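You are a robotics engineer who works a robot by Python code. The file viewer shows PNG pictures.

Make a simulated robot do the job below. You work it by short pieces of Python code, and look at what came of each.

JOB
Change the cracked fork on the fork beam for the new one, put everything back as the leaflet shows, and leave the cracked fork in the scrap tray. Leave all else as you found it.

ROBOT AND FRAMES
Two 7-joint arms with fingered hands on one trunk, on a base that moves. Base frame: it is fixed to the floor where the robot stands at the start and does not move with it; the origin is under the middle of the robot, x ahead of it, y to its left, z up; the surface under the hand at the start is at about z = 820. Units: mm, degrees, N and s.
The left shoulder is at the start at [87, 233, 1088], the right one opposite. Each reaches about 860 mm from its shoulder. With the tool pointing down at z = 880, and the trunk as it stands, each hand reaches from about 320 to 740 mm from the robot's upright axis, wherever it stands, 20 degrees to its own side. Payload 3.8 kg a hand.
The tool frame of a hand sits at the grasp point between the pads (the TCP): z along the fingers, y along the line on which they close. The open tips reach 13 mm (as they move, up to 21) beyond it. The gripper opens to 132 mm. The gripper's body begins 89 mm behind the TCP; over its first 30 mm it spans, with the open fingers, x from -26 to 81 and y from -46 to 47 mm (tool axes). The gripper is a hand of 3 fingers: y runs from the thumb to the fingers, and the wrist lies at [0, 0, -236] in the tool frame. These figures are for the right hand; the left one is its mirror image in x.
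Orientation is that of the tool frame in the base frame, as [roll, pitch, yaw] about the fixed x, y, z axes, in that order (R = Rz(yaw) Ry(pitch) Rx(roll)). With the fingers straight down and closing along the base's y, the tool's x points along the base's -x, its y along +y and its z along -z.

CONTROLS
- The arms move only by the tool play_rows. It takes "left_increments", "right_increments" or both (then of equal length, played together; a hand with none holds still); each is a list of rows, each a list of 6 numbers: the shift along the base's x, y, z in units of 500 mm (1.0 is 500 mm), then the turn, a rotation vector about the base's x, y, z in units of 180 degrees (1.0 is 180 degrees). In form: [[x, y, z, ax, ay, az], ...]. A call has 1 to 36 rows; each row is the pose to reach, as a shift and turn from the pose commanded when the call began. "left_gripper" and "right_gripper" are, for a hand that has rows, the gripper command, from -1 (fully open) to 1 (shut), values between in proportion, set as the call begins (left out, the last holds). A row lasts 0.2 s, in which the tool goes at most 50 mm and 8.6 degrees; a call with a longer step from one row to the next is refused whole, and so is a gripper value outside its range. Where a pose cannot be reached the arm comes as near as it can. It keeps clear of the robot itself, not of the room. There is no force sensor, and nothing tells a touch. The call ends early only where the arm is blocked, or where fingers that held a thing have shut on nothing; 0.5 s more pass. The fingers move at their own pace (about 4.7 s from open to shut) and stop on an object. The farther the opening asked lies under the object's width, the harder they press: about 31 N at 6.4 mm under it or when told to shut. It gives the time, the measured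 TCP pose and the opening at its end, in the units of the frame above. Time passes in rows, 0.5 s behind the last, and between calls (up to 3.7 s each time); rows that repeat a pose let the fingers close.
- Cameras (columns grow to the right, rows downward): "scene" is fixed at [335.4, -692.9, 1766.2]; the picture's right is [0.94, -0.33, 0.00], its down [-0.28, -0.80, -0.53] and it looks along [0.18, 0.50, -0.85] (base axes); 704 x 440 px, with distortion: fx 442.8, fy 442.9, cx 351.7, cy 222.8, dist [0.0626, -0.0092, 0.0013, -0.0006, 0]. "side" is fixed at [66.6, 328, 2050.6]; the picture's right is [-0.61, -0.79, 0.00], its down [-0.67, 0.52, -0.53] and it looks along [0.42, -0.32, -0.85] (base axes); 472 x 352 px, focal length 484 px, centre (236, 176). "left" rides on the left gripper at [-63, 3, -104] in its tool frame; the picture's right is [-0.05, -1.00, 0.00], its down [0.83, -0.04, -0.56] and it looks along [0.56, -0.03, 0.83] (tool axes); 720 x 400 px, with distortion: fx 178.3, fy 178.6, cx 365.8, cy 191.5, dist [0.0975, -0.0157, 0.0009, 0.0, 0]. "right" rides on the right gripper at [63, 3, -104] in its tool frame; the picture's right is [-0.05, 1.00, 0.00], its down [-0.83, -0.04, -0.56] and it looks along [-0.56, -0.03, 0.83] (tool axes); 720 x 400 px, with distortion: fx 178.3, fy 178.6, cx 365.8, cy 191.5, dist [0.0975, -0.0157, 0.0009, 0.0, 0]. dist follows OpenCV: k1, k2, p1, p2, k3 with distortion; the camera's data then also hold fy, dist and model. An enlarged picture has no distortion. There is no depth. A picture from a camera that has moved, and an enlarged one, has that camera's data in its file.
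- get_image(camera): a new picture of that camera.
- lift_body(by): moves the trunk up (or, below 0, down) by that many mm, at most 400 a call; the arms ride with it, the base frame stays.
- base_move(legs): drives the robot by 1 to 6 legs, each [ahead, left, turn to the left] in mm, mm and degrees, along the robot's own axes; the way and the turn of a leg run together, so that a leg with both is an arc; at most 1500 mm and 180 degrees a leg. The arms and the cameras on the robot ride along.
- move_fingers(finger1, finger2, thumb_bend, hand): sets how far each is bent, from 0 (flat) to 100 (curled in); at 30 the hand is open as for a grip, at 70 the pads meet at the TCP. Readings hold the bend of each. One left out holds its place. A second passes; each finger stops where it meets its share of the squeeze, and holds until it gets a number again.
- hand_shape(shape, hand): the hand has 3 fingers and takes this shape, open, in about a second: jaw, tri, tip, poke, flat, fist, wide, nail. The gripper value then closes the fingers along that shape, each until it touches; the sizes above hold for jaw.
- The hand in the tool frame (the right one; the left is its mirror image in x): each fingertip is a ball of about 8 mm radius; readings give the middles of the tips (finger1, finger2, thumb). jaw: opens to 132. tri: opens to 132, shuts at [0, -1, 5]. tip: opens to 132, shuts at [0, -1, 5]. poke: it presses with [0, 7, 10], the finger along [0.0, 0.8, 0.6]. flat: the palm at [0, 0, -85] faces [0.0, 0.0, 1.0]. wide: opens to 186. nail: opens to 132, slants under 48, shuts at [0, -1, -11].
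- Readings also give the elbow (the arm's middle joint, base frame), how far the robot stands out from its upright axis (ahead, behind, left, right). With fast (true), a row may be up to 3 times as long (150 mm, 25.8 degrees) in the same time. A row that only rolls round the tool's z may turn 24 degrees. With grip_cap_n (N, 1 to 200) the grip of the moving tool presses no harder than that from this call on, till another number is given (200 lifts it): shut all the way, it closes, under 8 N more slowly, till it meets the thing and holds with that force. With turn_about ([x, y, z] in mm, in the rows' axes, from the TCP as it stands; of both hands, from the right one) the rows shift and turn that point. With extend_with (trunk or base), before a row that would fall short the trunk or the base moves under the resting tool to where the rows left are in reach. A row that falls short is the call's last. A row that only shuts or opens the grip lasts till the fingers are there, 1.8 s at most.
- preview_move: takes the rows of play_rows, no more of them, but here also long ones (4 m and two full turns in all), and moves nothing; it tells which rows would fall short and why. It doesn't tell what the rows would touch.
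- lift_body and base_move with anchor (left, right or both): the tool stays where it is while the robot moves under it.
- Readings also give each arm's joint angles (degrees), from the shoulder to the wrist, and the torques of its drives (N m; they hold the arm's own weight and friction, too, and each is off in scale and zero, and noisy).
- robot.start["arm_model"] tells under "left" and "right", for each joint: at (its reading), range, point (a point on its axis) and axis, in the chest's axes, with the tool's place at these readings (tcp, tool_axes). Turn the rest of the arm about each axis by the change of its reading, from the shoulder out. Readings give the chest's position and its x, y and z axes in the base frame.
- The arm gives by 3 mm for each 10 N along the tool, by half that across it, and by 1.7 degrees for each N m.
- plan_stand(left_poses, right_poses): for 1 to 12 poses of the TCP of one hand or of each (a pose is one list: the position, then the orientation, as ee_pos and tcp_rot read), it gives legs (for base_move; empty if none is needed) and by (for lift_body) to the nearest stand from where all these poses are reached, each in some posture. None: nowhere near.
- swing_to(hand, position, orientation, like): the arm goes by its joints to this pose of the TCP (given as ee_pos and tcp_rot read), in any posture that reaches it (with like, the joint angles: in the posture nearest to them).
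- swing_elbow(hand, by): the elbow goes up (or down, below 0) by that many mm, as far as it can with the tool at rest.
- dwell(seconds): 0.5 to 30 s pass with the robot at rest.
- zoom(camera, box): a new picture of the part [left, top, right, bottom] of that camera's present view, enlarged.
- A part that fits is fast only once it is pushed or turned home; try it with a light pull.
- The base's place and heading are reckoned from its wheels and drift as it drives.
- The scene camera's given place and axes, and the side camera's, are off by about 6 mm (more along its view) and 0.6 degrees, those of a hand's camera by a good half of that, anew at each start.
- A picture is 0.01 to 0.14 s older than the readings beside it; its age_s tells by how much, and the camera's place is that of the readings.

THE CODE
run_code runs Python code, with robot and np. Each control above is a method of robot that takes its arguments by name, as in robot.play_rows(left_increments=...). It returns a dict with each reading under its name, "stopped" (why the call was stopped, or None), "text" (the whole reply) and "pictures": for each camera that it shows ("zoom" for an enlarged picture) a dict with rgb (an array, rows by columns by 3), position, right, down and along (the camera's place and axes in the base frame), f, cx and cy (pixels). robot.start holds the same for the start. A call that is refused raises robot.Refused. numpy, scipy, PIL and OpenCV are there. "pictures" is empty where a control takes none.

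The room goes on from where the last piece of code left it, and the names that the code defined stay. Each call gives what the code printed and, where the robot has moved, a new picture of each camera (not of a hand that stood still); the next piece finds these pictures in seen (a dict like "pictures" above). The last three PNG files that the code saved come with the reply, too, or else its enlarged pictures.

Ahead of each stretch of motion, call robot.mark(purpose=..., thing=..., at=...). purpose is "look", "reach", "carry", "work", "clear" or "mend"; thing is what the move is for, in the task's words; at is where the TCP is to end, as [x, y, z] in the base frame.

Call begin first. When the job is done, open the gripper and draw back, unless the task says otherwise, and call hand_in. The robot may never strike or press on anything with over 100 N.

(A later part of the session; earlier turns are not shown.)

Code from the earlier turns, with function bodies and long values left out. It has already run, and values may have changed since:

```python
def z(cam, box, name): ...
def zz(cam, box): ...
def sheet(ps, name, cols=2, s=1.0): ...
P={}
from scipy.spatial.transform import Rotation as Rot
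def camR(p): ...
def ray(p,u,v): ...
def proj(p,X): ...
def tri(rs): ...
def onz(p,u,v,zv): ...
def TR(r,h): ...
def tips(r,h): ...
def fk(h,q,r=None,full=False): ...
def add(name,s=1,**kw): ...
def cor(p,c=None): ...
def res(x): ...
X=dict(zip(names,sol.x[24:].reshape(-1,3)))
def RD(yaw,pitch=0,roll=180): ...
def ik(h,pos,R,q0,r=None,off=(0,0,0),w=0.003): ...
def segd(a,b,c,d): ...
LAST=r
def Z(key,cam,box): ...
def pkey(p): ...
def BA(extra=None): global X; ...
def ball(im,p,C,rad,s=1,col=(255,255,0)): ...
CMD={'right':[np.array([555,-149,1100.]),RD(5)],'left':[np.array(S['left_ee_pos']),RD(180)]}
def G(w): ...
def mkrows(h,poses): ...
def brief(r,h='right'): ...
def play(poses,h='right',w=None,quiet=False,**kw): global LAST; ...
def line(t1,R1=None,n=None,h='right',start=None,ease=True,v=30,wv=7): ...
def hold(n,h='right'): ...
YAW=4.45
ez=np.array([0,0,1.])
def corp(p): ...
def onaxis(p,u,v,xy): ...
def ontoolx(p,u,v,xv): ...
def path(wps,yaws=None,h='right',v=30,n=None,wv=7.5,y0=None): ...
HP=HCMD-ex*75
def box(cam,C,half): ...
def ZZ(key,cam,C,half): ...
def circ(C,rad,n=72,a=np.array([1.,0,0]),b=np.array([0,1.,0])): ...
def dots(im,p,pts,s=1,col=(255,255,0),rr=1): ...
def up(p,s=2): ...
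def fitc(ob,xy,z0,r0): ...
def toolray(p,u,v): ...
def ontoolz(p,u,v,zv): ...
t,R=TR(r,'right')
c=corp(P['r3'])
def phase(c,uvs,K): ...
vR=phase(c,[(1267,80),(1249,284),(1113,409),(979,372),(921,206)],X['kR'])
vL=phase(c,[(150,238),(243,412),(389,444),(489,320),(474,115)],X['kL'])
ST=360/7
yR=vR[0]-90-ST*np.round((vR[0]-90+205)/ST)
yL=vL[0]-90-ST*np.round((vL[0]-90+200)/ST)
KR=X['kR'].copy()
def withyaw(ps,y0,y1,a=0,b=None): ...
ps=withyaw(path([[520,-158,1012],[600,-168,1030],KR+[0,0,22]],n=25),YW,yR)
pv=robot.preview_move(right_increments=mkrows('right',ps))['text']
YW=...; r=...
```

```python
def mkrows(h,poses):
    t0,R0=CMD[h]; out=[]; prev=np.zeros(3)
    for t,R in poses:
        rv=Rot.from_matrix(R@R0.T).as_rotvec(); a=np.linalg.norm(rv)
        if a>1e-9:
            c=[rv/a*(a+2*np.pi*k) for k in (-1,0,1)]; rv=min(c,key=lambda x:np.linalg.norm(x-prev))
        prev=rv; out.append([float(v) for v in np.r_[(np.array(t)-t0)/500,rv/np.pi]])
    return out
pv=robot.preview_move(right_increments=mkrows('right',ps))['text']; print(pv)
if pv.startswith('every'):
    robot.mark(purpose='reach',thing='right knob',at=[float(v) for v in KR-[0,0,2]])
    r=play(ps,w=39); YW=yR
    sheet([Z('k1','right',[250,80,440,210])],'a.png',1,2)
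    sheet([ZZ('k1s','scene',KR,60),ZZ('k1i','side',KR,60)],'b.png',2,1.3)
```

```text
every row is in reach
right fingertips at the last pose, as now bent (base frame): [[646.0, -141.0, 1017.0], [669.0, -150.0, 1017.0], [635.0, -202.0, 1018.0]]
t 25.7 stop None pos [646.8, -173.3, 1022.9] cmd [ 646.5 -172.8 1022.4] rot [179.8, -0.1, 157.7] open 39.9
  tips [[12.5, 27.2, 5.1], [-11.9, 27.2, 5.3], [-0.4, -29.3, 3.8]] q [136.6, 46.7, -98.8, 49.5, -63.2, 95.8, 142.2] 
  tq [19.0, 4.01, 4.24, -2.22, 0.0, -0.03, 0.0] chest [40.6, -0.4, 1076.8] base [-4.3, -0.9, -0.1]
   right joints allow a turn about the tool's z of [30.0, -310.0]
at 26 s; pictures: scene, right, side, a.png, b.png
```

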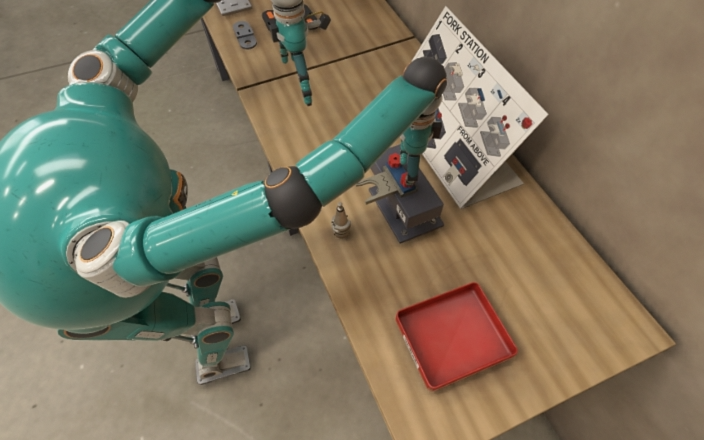

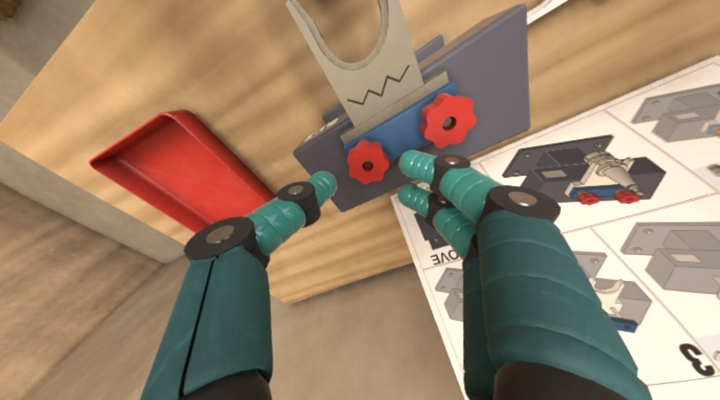

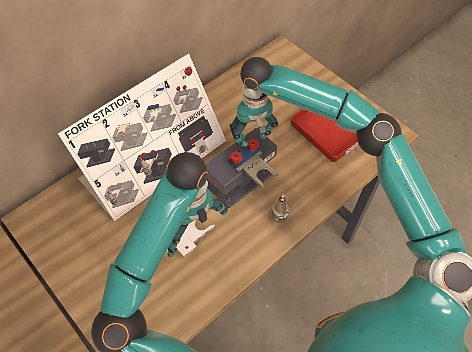

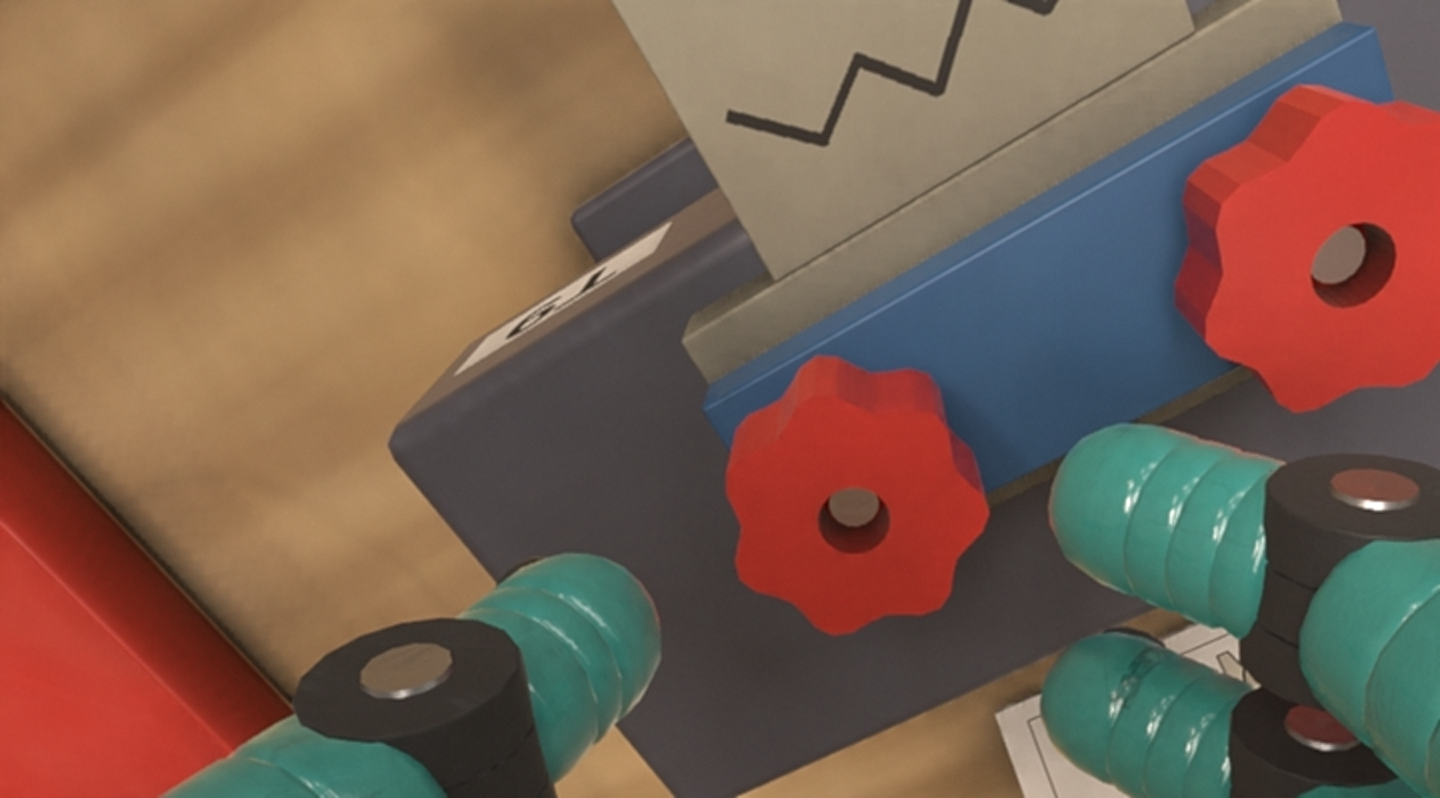

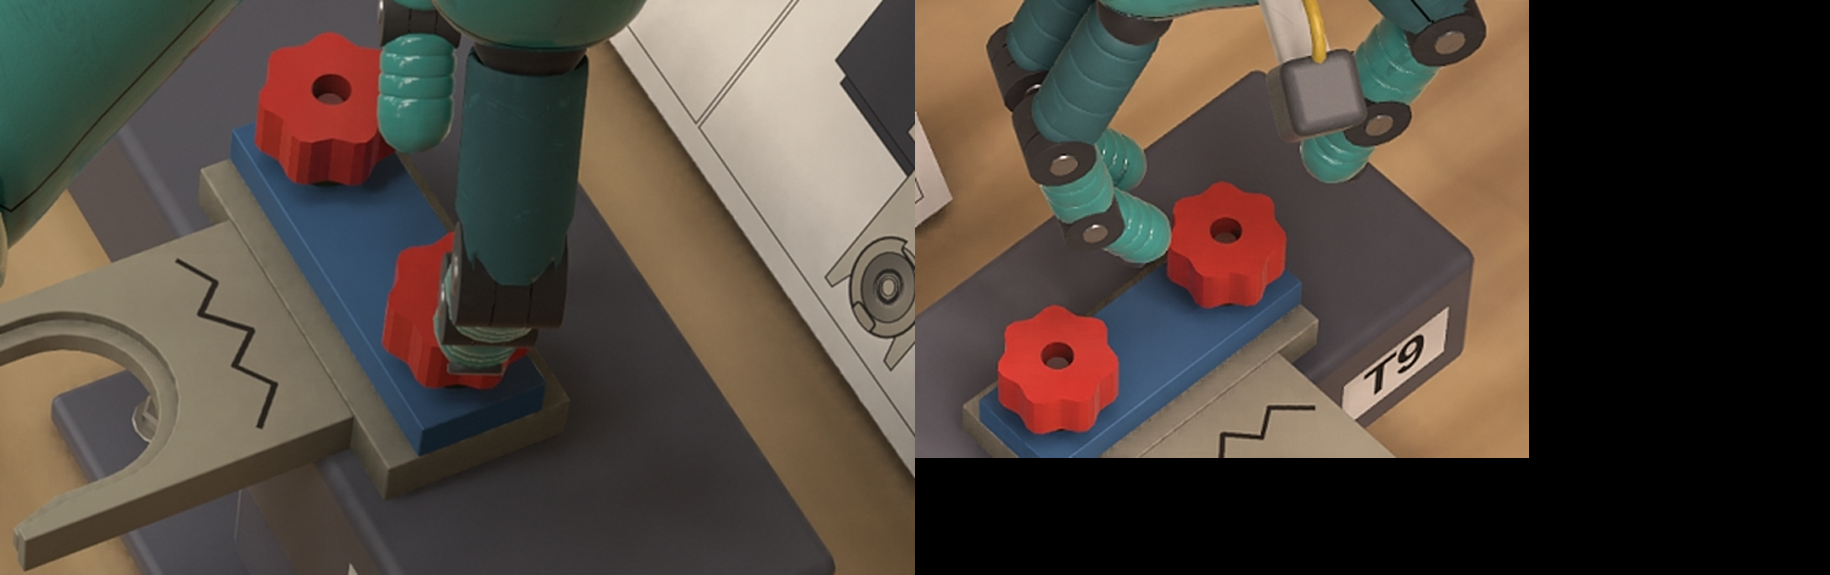

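```python
add('kR',2,k1=(854,520)); add('kL',2,k1=(1353,265)); add('fFR',2,k1=(682,341)); add('bFR',2,k1=(703,409)); add('bFL',2,k1=(1374,28))
import io,contextlib
BA()
KR=X['kR'].copy(); KL=X['kL'].copy()
t,R=TR(LAST,'right'); print('knob in tool',R.T@(KR-t), ontoolz(P['k1'],427,260,t[2]-KR[2]))
c=cor(P['sc1']); A=onz(c,1020/2,484/2,KR[2]); print('lobe bottom',onaxis(c,1018/2,533/2,A),A)
```

```text
scene [-0.67, -3.21, -3.03, 0.03, 0.18, -0.27] [1.39, 1.47, 2.44, 0.07, 0.08, 0.11]
side [0.37, -0.9, -4.23, -0.25, 0.07, -0.06] [2.58, 2.45, 2.89, 0.11, 0.11, 0.1]
right [-1.11, 1.63, 6.44, 0.03, 0.09, 0.29] [0.29, 1.0, 1.46, 0.08, 0.08, 0.09]
left [1.2, -2.36, -3.22, -0.04, 0.01, -0.13] [1.22, 1.2, 1.63, 0.15, 0.16, 0.14]
  pose [0.05, -0.1, -0.05, -0.01, 0.0, -0.03]
  pose [-0.06, 0.03, 0.11, 0.01, 0.11, -0.08]
  pose [0.03, 0.31, -0.63, 0.01, -0.0, 0.02]
  pose [0.04, -0.1, -0.17, -0.02, -0.03, 0.07]
  pose [-0.06, -0.17, 0.79, 0.01, -0.05, 0.06]
kL [ 642.4 -113.3  999.8] [0.3 0.3 1.8]
kR [ 647.  -172.9  999.8] [0.3 0.3 1.8]
stud [ 568.8 -148.9 1044.4] [0.3 0.3 1.8]
fFR [ 626.5 -189.4  967.1] [0.3 0.3 1.8]
fFL [ 619.6 -100.1  967.1] [0.3 0.3 1.8]
bFR [ 633.4 -188.7  977.7] [0.3 0.3 1.8]
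bFL [626.5 -99.8 977.9] [0.3 0.3 1.8]
tR [ 547.5 -180.1  966.9] [0.3 0.3 1.8]
tL [ 543.1 -121.4  966.8] [0.3 0.3 1.8]
nA [574.2 109.1 837.2] [0.6 0.7 2.1]
nBA [558.1 129.6 837.4] [0.6 0.8 2.1]
nFA [560.9  86.2 837.2] [0.6 0.7 2.1]
ntA [581.1   9.6 837.3] [0.5 0.5 2. ]
lTL [ 917.   235.9 1090.8] [2.1 1.8 2.2]
lTR [ 949.8 -181.8 1090.8] [2.  1.1 2.2]
lBR [ 801.  -192.1  830.3] [2.  1.6 3.2]
lBL [771.1 223.9 830.3] [2.1 1.8 3.2]
tab [1062.5 -644.7  825.8] [2.4 1.8 2.5]
nB [634.1 112.9 837.2] [0.6 0.8 2.1]
nBB [647.5 135.3 837.3] [0.7 0.8 2.1]
nFB [650.3  91.7 837.2] [0.6 0.7 2.1]
ntB [639.7  13.7 837.3] [0.5 0.6 2.1]
35.03232662281808 263
knob in tool [-0.1  0.4 23.1] [ 0.3  0.3 23.1]
lobe bottom [ 646.2 -188.8  986. ] [ 645.2 -188.2  999.8]
at 26 s; pictures: none, as the robot has not moved
```

```python
r=play(line(KR+[-0.2,0.2,-2.2],n=4),quiet=True)
r=play(hold(1),w=0)
KBOX=[310,130,430,225]
sheet([Z('k2','right',KBOX)],'a.png',1,2)
sheet([ZZ('k2s','scene',KR,50),ZZ('k2i','side',KR,50)],'b.png',2,1.3)
```

```text
t 28.3 stop None pos [645.4, -174.0, 996.3] cmd [ 646.8 -172.7  997.6] rot [179.9, -0.2, 157.9] open 23.3
  tips [[11.7, 18.0, 5.3], [-12.0, 18.0, 4.9], [0.2, -19.7, 2.3]] q [135.7, 47.8, -101.5, 53.2, -61.9, 91.6, 143.1] 
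  tq [19.37, 3.47, 5.94, -2.34, 0.25, -0.37, 0.03] chest [40.7, -0.7, 1076.7] base [-4.3, -0.9, -0.1]
   right joints allow a turn about the tool's z of [30.0, -310.0]
at 28 s; pictures: scene, right, side, a.png, b.png
```

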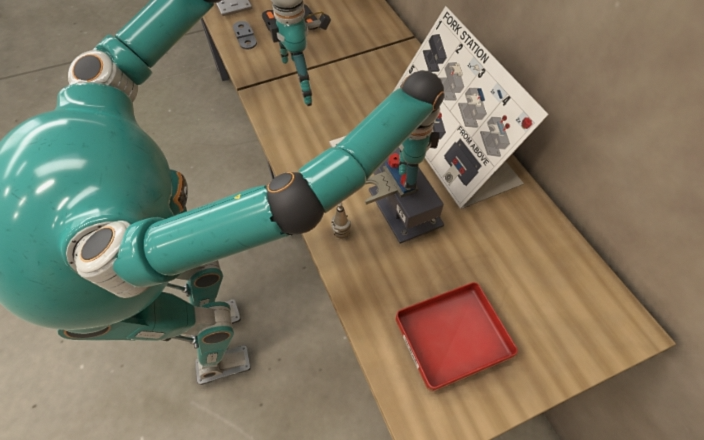

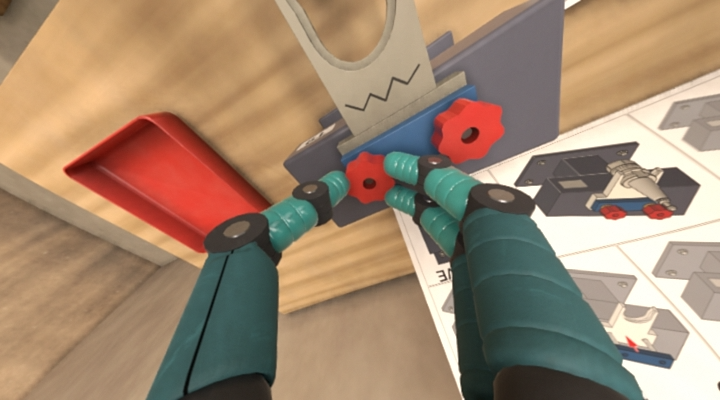

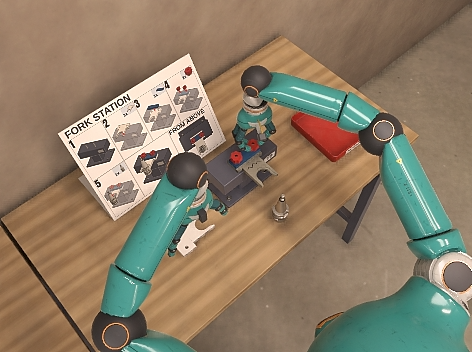

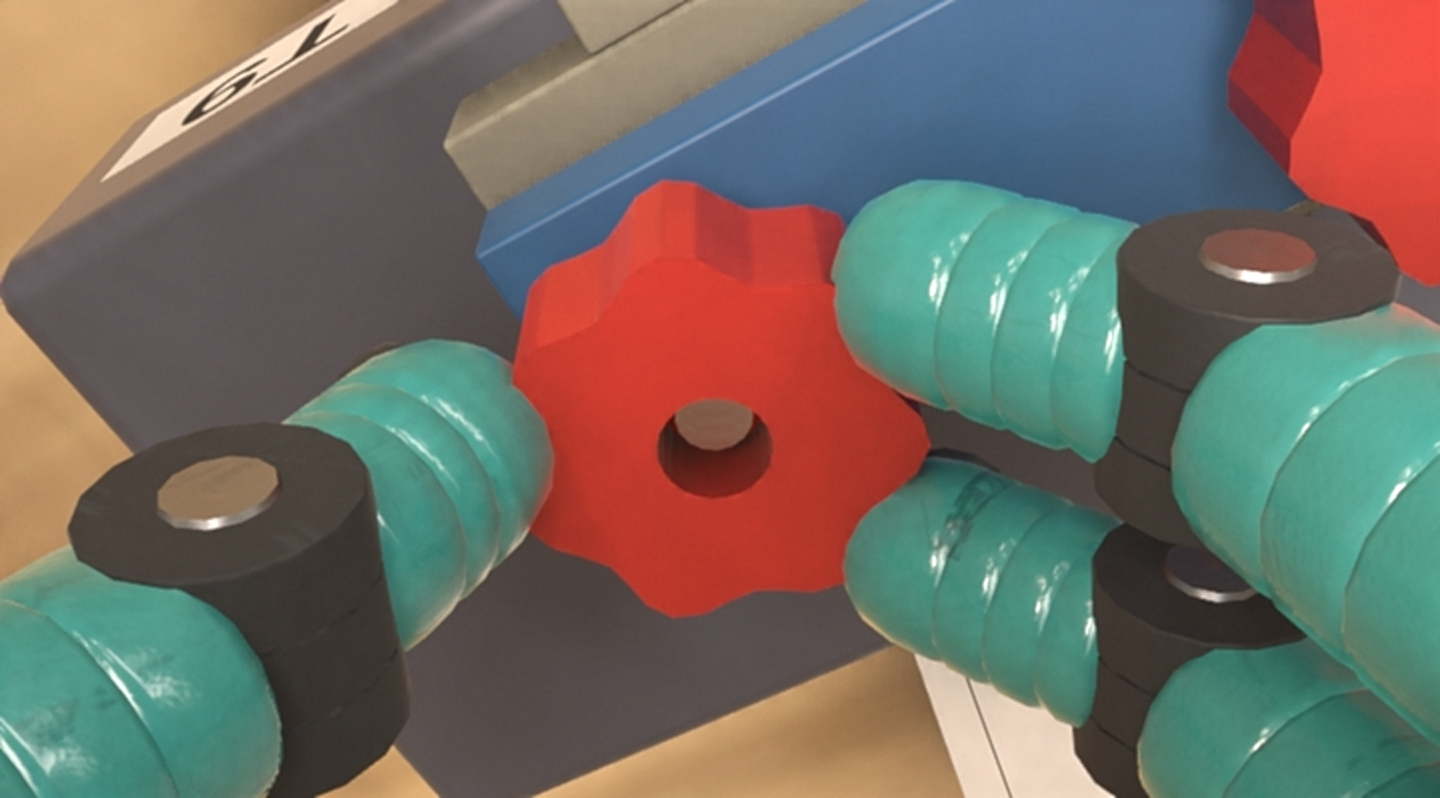

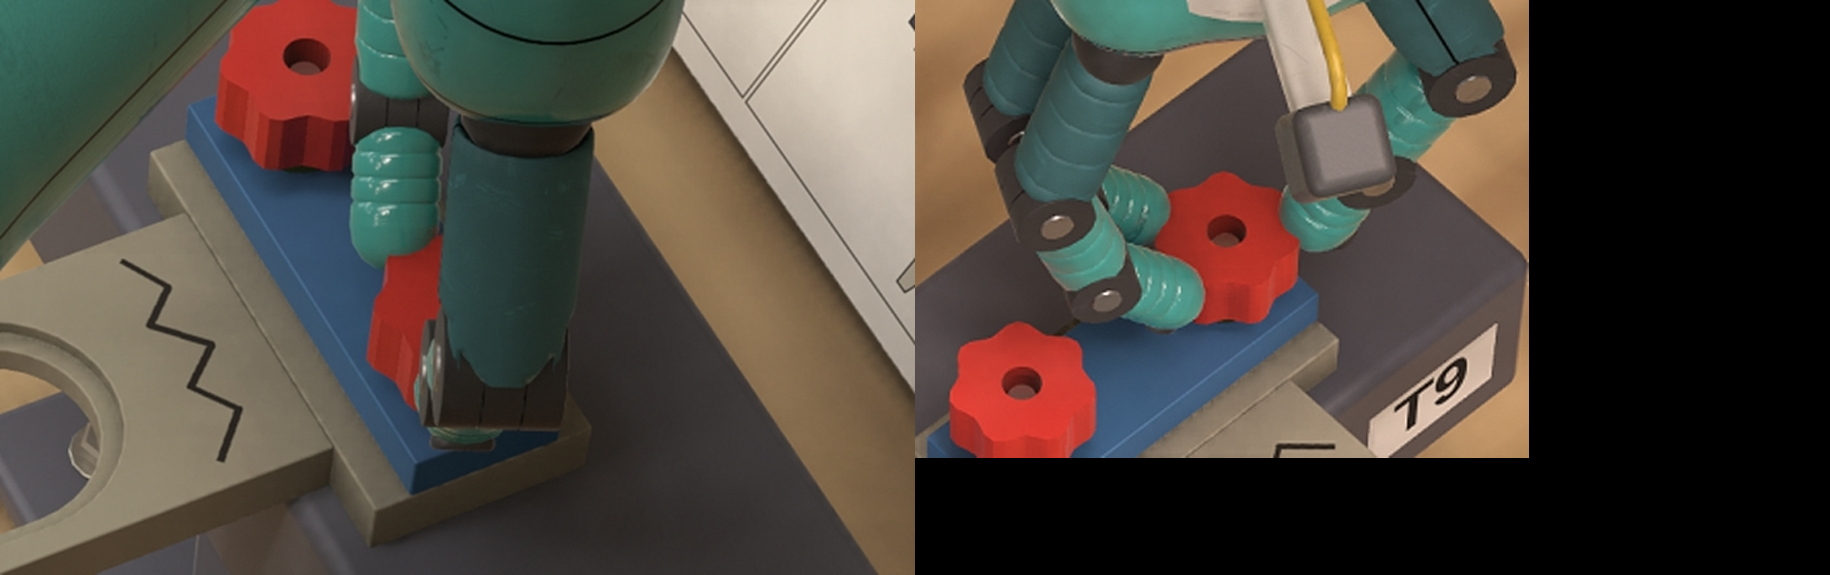

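```python
def turn(dy,dz=0,step=22,first=(),**kw):
    global YW
    a=list(np.cumsum(first)*np.sign(dy)); rest=dy-(a[-1] if a else 0); n=int(np.ceil(abs(rest)/step)); a0=a[-1] if a else 0
    a+=[a0+rest*(i+1)/n for i in range(n)]
    t0=CMD['right'][0]
    ps=[(t0+ez*dz*k/dy,RD(YW+k)) for k in a]
    r=play(ps,**kw); YW+=dy; return r
robot.mark(purpose='work',thing='right knob',at=[float(v) for v in CMD['right'][0]])
r=turn(100,first=(5,8,12))
sheet([Z('k3','right',KBOX)],'a.png',1,2)
sheet([ZZ('k3s','scene',KR,50),ZZ('k3i','side',KR,50)],'b.png',2,1.3)
```

```text
t 30.2 stop None pos [647.5, -173.1, 997.1] cmd [ 646.8 -172.7  997.6] rot [179.8, 0.2, -101.9] open 23.4
  tips [[11.7, 18.0, 5.3], [-12.0, 18.0, 4.9], [0.5, -20.3, 4.0]] q [131.2, 47.8, -90.7, 52.4, -70.0, 96.0, 44.4] 
  tq [18.87, 3.01, 5.64, -1.4, 0.44, 0.59, -0.09] chest [41.0, -0.5, 1076.7] base [-4.3, -0.9, -0.1]
   right joints allow a turn about the tool's z of [130.0, -210.0]
at 30 s; pictures: scene, right, side, a.png, b.png
```

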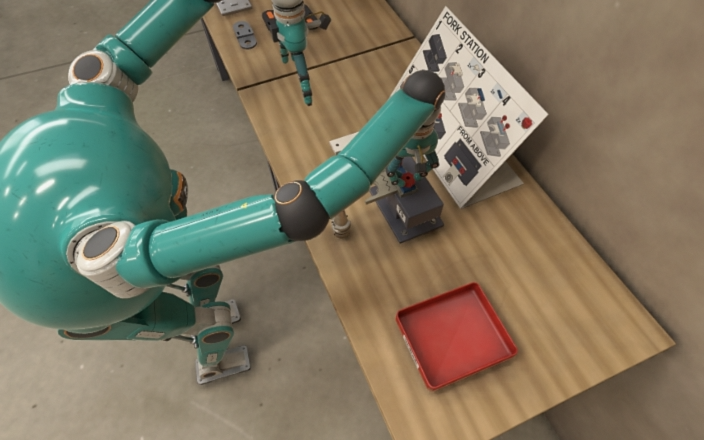

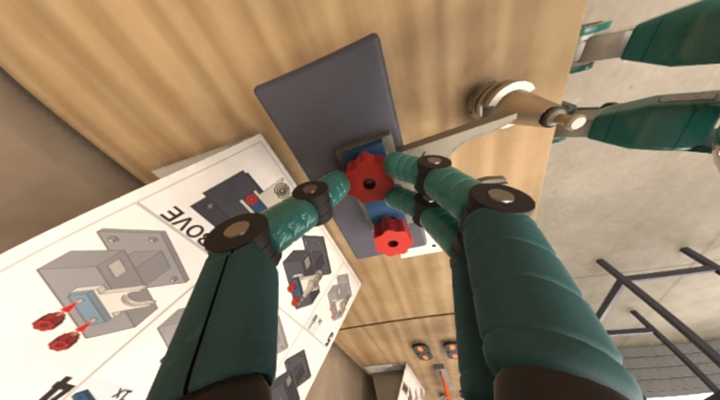

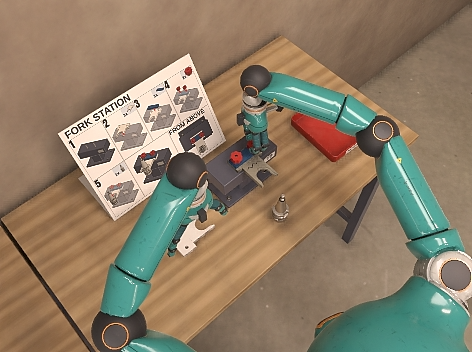

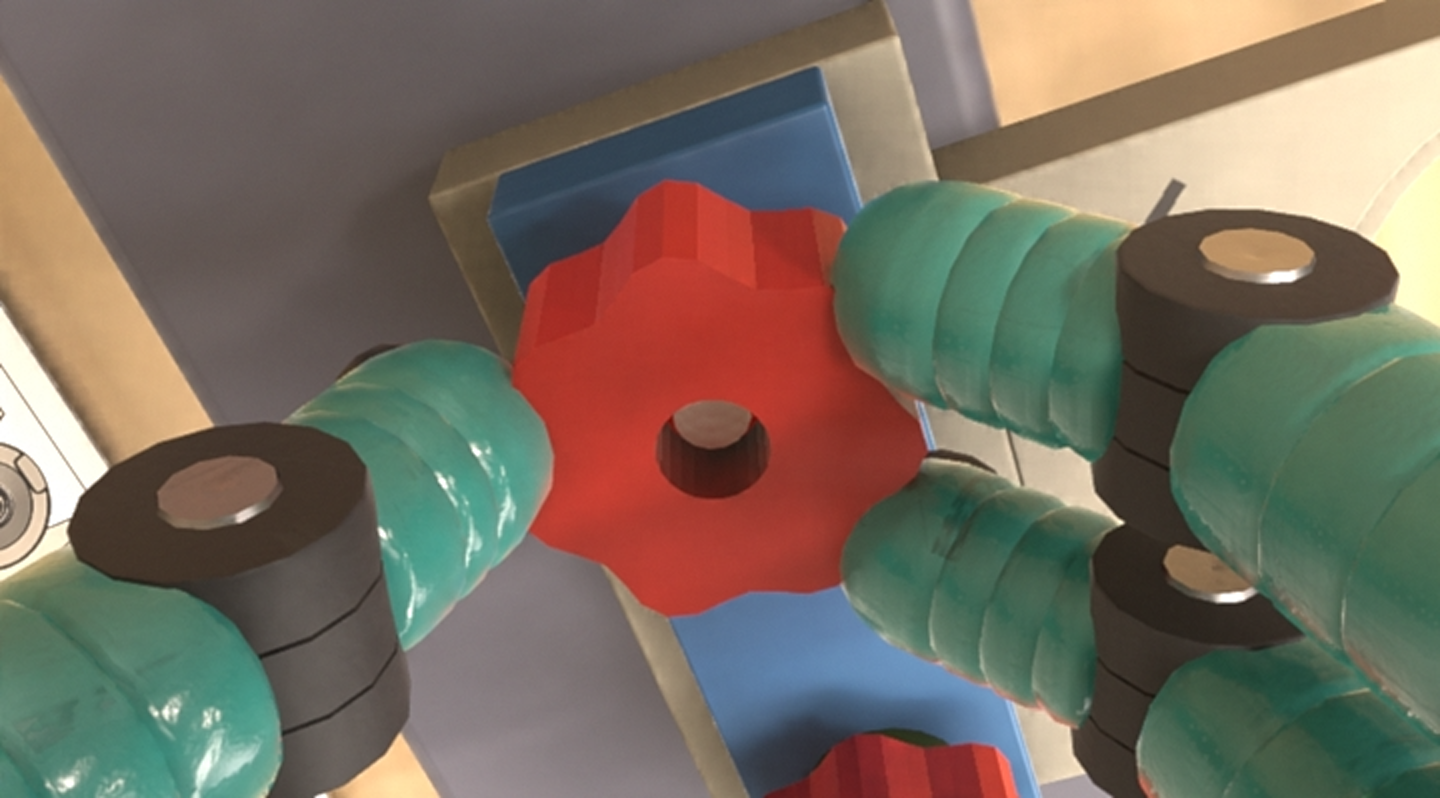

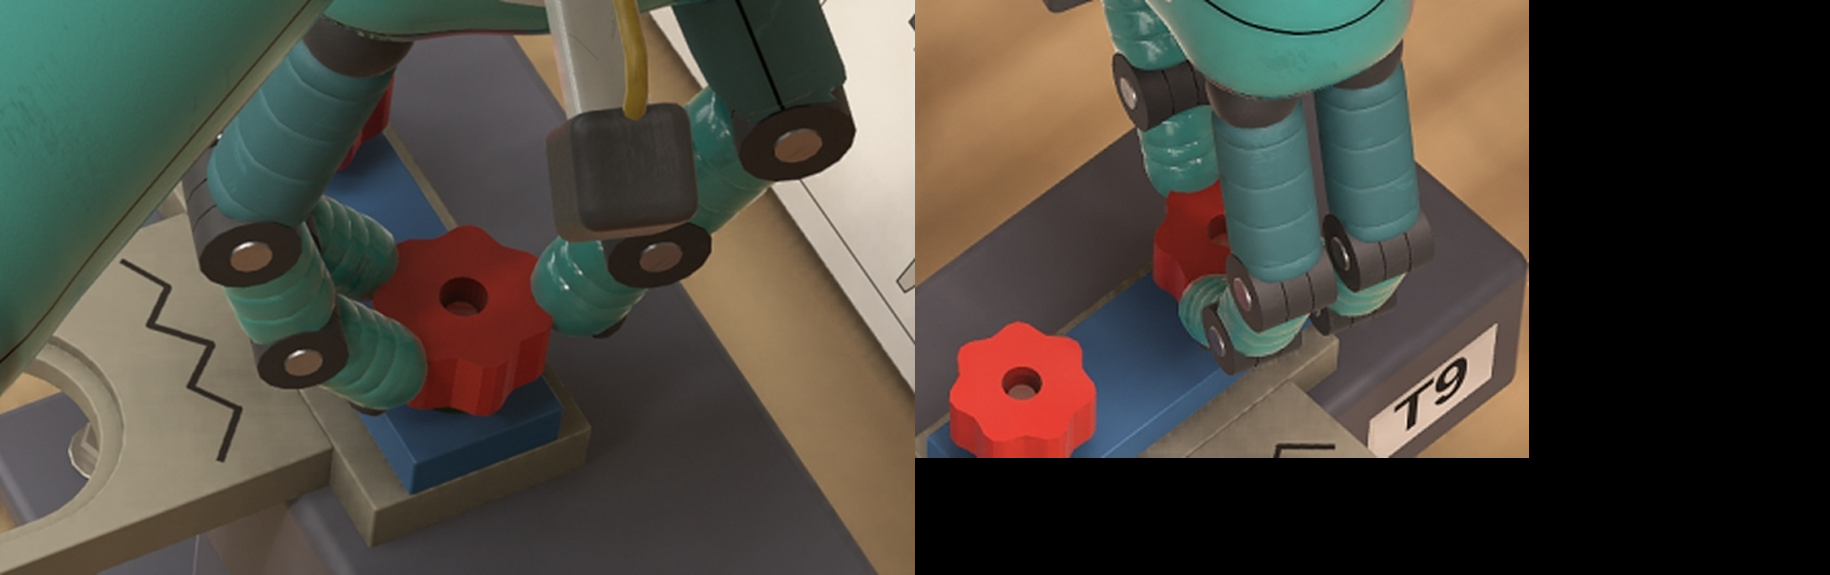

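```python
r=turn(6*ST-100,dz=1.2,step=23.5)
sheet([Z('k4','right',KBOX)],'a.png',1,2)
sheet([ZZ('k4s','scene',KR,50),ZZ('k4i','side',KR,50)],'b.png',2,1.3)
```

```text
t 32.4 stop None pos [645.6, -173.3, 998.4] cmd [ 646.8 -172.7  998.8] rot [179.9, 0.1, 106.6] open 23.4
  tips [[11.7, 18.0, 5.3], [-12.0, 18.0, 4.9], [0.5, -20.3, 4.0]] q [125.8, 47.6, -77.5, 53.4, -80.0, 101.1, -162.2] 
  tq [20.32, 5.25, 6.01, -1.7, -0.63, -0.43, -0.07] chest [40.4, -0.4, 1077.0] base [-4.3, -0.9, -0.1]
   right joints allow a turn about the tool's z of [340.0, -10.0]
at 32 s; pictures: scene, right, side, a.png, b.png
```

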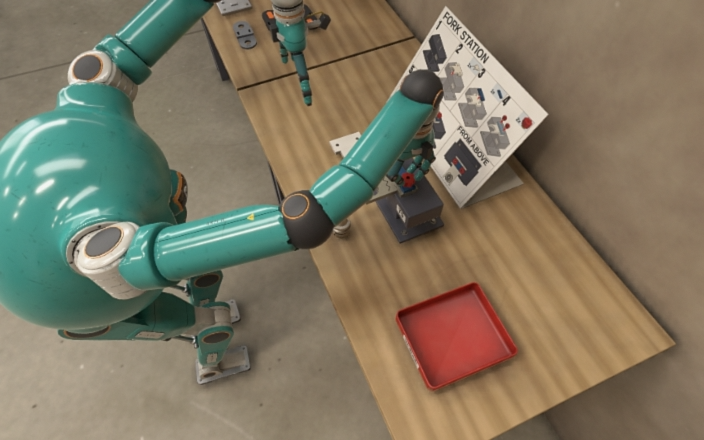

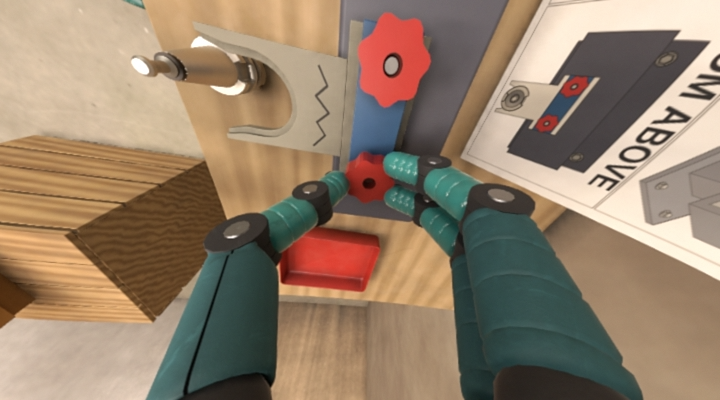

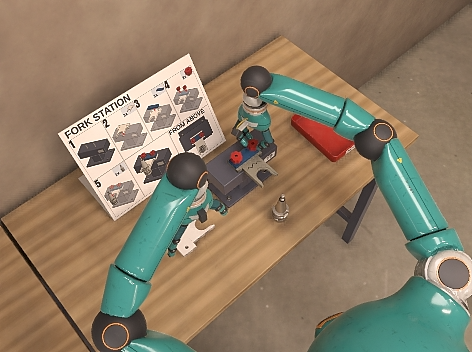

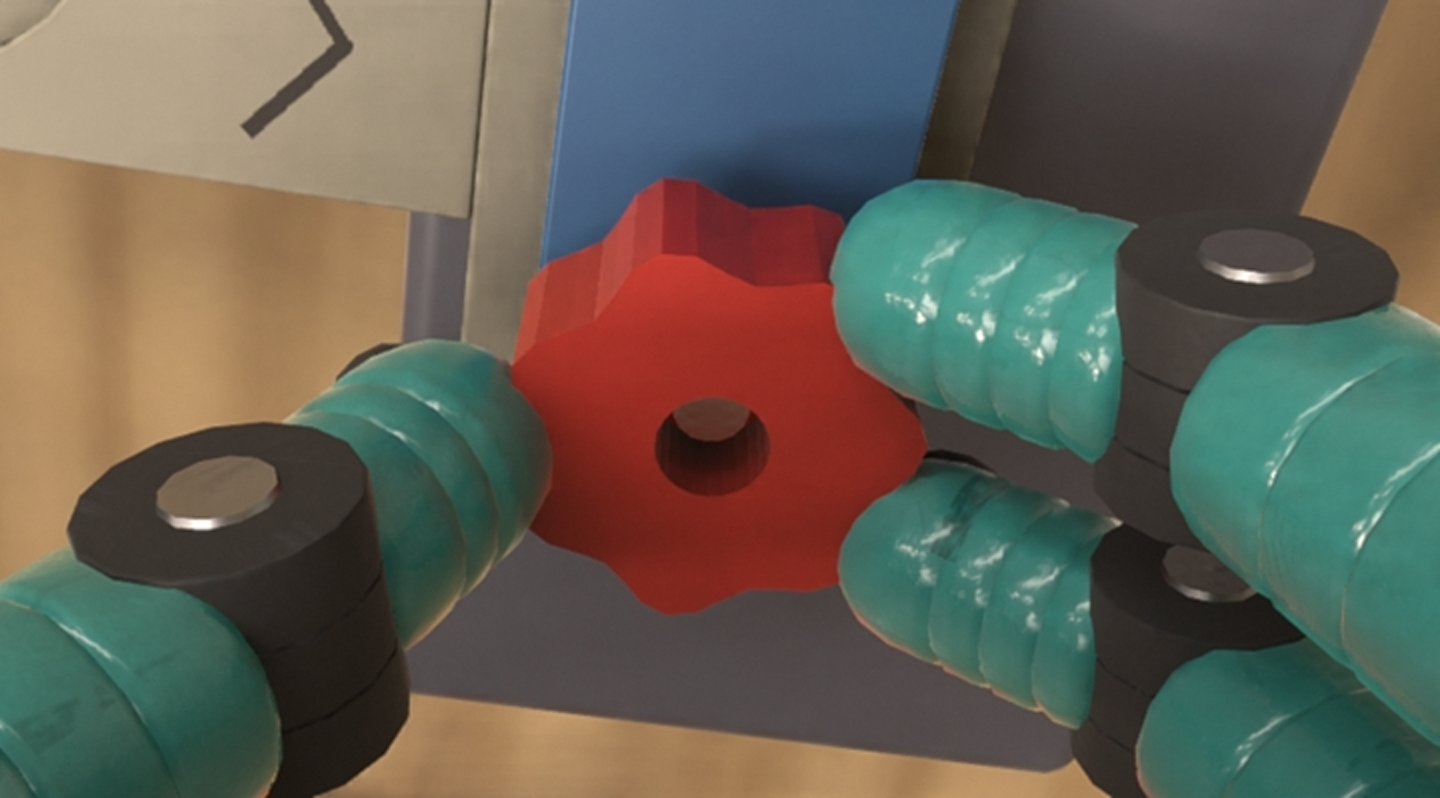

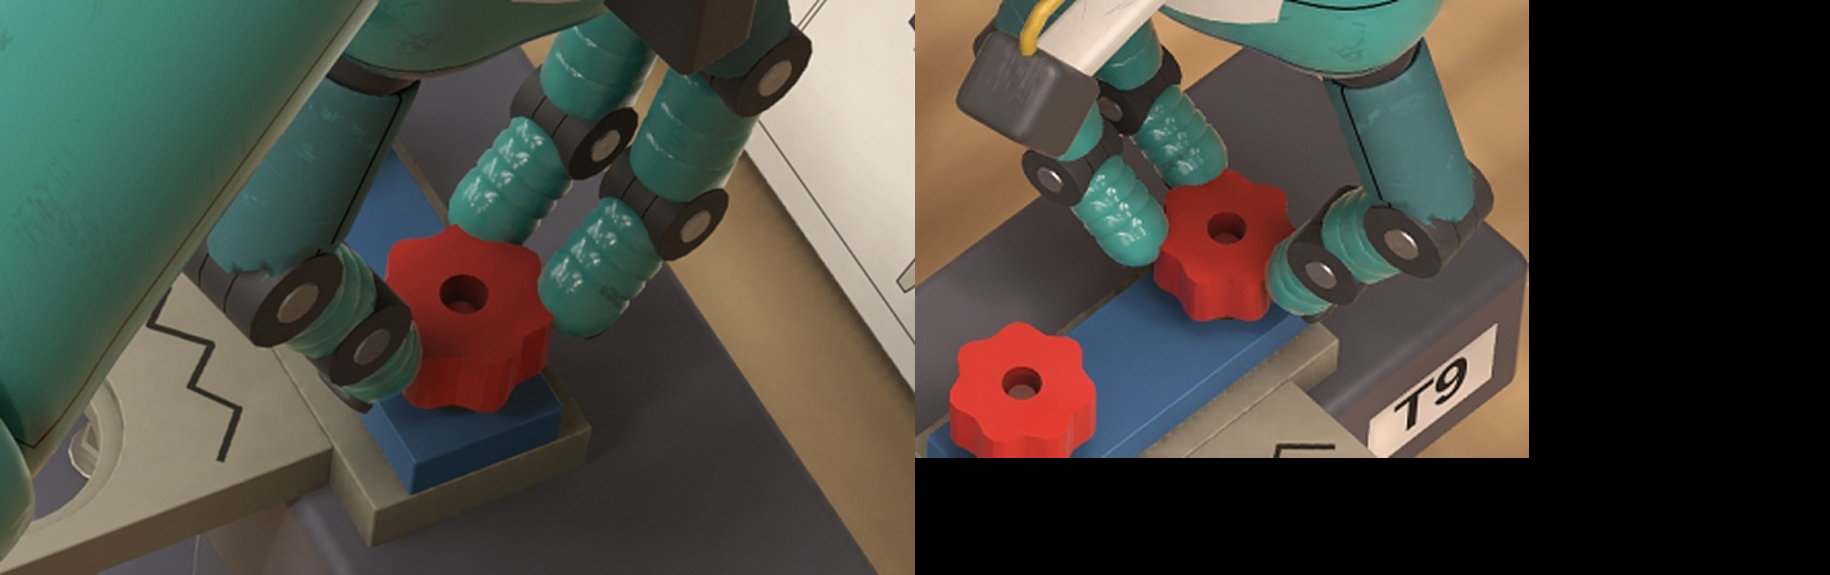

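```python
from scipy.ndimage import map_coordinates
def holez(p,K,zr,rad=4.2):
    q=cor(p); I=p['rgb'].astype(float); red=I[...,0]-I[...,1]
    best=[]
    side=np.cross(ez,np.array(K)-q['position']); side/=np.linalg.norm(side)
    for zv in np.arange(zr[0],zr[1],0.1):
        for s in np.arange(-1,1.01,0.2):
            C=np.r_[K[:2],zv]+side*s
            a=proj(q,circ(C,rad-.35,36))-.5; b=proj(q,circ(C,rad+.35,36))-.5
            d=map_coordinates(red,b.T[::-1],order=1)-map_coordinates(red,a.T[::-1],order=1)
            best.append((np.mean(np.sign(d)*np.sqrt(np.abs(d))),zv,s))
    return [round(float(v),2) for v in max(best)]
for k in ['sc1','si1','k2i','k3s','k4s','k4i']: print(k,holez(P[k],KR,(997,1005)))
def kmeas(K,z0,tag='km'):
    a=ZZ(tag+'s','scene',K,50); b=ZZ(tag+'i','side',K,50); c=Z(tag+'r','right',KBOX)
    ha,hb=holez(a,K,(z0-4,z0+5)),holez(b,K,(z0-4,z0+5))
    print('   knob top: scene',ha,'side',hb,'expected',round(z0,2),'tcp',LAST['right_ee_pos'],'open',LAST['right_opening'],'tq',LAST['right_joint torques'],'q7',LAST['right_joint angles'][6],'t',LAST['time'])
    sheet([a,b,c],'a.png',2,1.2)
    return ha[1],hb[1]
DZ=1.25*6/7
def stroke(dy,zend,w,nhold,step=23.8,**kw):
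    global YW
    t0=CMD['right'][0]; n=int(np.ceil(abs(dy)/step))
    ps=hold(nhold)+[(np.r_[t0[:2],t0[2]+(zend-t0[2])*(i+1)/n],RD(YW+dy*(i+1)/n)) for i in range(n)]
    r=play(ps,w=w,quiet=True,**kw); YW+=dy
    assert not r['stopped'], r['stopped']
    return r
NR=1
def unscrew(K,n,bias=1.5):
    zg=K[2]-1.8+n*DZ
    stroke(-6*ST,zg,38,3)
    stroke(6*ST,zg+DZ+bias,0,3)
    return kmeas(K,K[2]+(n+1)*DZ)
unscrew(KR,NR); NR+=1
```

```text
sc1 [6.5, 999.5, -0.2]
si1 [6.49, 999.7, -0.2]
k2i [6.53, 999.7, -0.0]
k3s [5.26, 1000.0, -0.0]
k4s [5.82, 1000.8, -0.0]
k4i [5.47, 1000.8, -0.0]
   knob top: scene [5.7, 1001.82, -0.0] side [5.59, 1001.82, -0.0] expected 1001.92 tcp [646.0, -172.3, 1001.1] open 24.4 tq [20.41, 5.82, 5.64, -1.76, -0.9, -0.41, -0.09] q7 -162.7 t 41.3
at 41 s; pictures: scene, side, a.png
```

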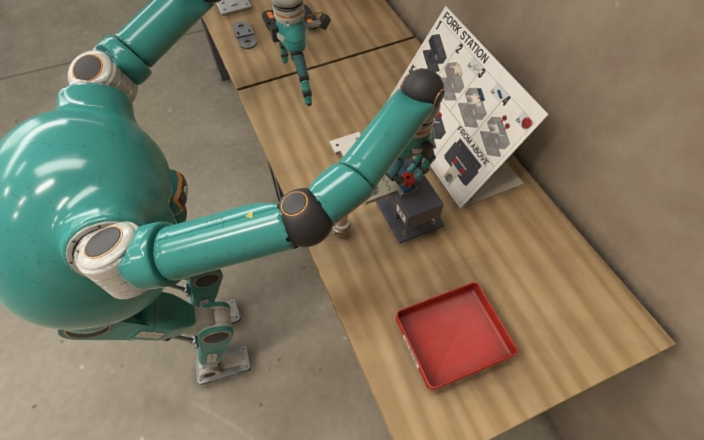

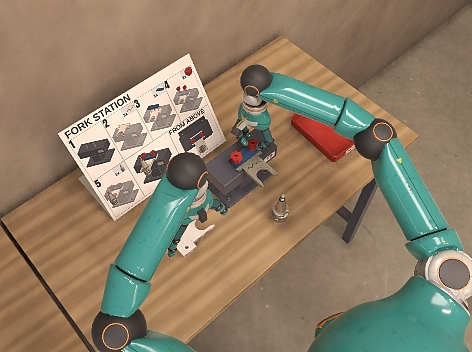

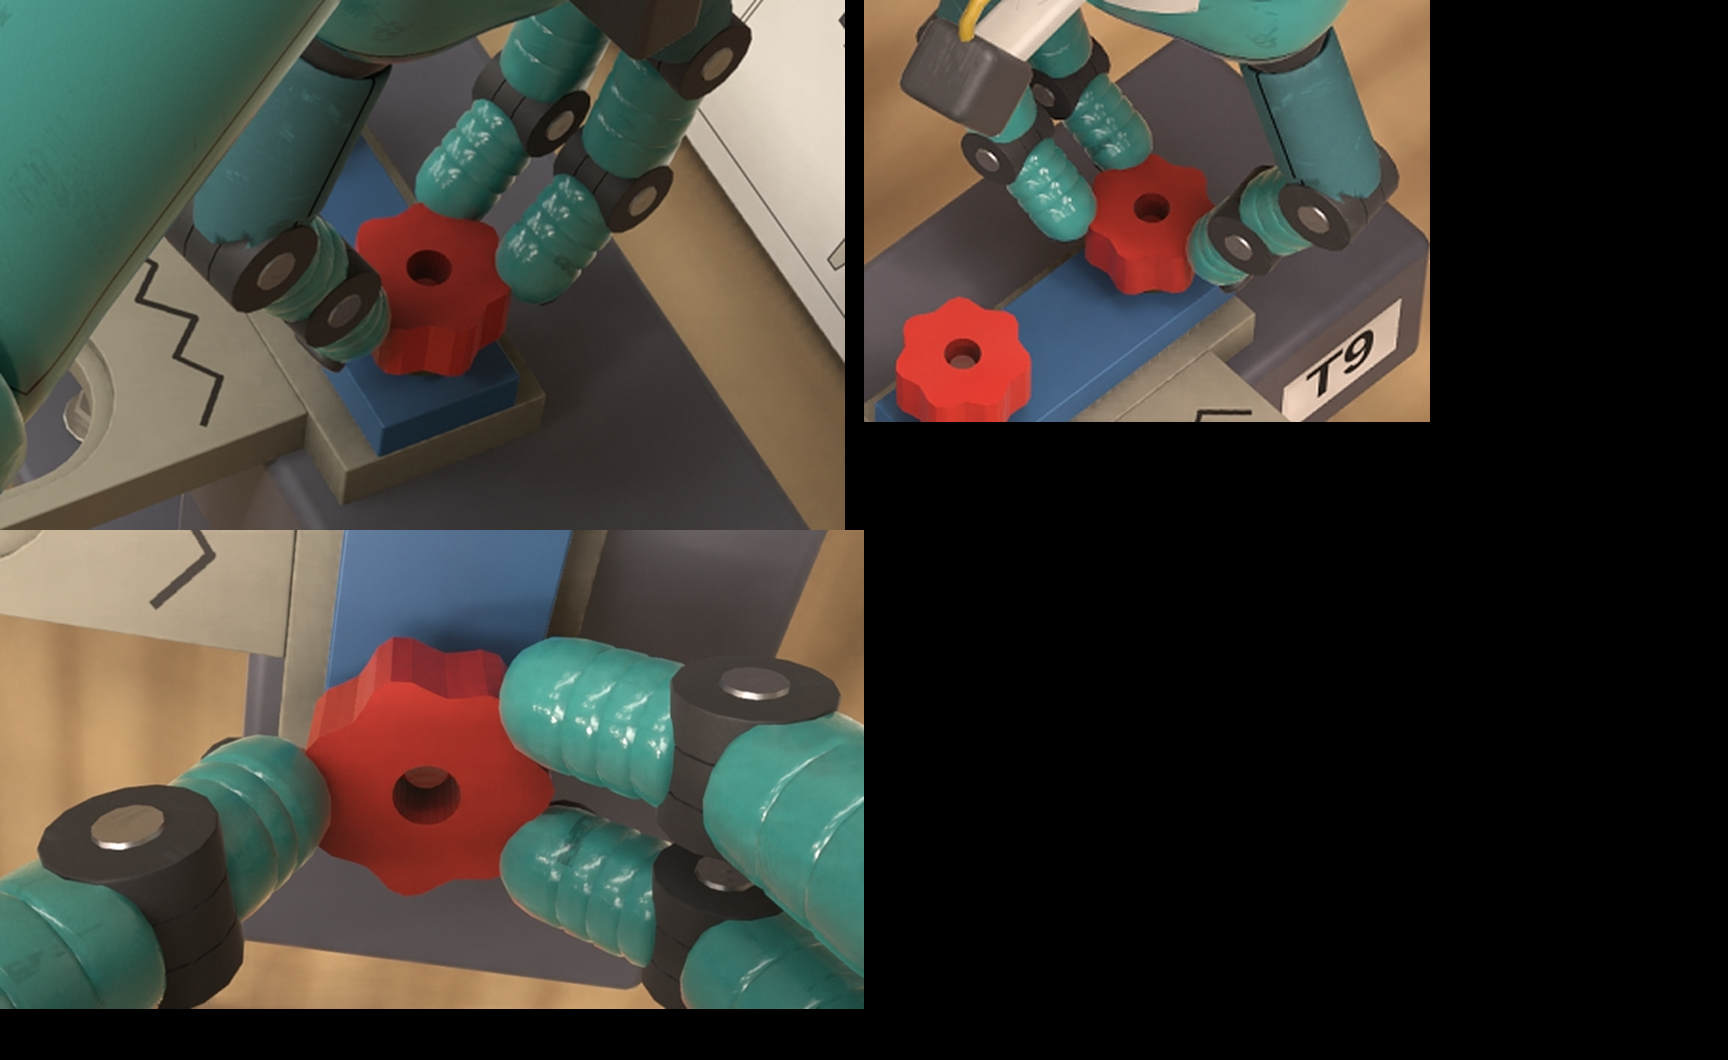

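```python
for i in range(4):
    a,b=unscrew(KR,NR); NR+=1
    if abs((a+b)/2-(KR[2]-0.1+NR*DZ))>0.45: break
print(NR)
```

```text
knob top: scene [5.82, 1002.99, -0.0] side [5.46, 1002.89, -0.0] expected 1002.99 tcp [646.8, -172.7, 1002.9] open 22.9 tq [20.48, 4.61, 5.37, -1.27, -0.23, 0.08, -0.01] q7 -163.2 t 50.5
   knob top: scene [5.85, 1003.96, -0.0] side [5.74, 1003.96, -0.0] expected 1004.06 tcp [646.3, -173.1, 1004.2] open 22.9 tq [20.42, 4.21, 5.68, -1.04, -0.01, -0.13, -0.07] q7 -162.9 t 59.6
   knob top: scene [3.47, 1004.83, 0.4] side [2.65, 1004.13, -0.2] expected 1005.13 tcp [647.2, -173.2, 1008.4] open 20.3 tq [14.82, 3.11, 4.06, 0.4, 0.4, 0.11, -0.05] q7 -163.1 t 68.6
5
at 69 s; pictures: scene, right, side, a.png
```

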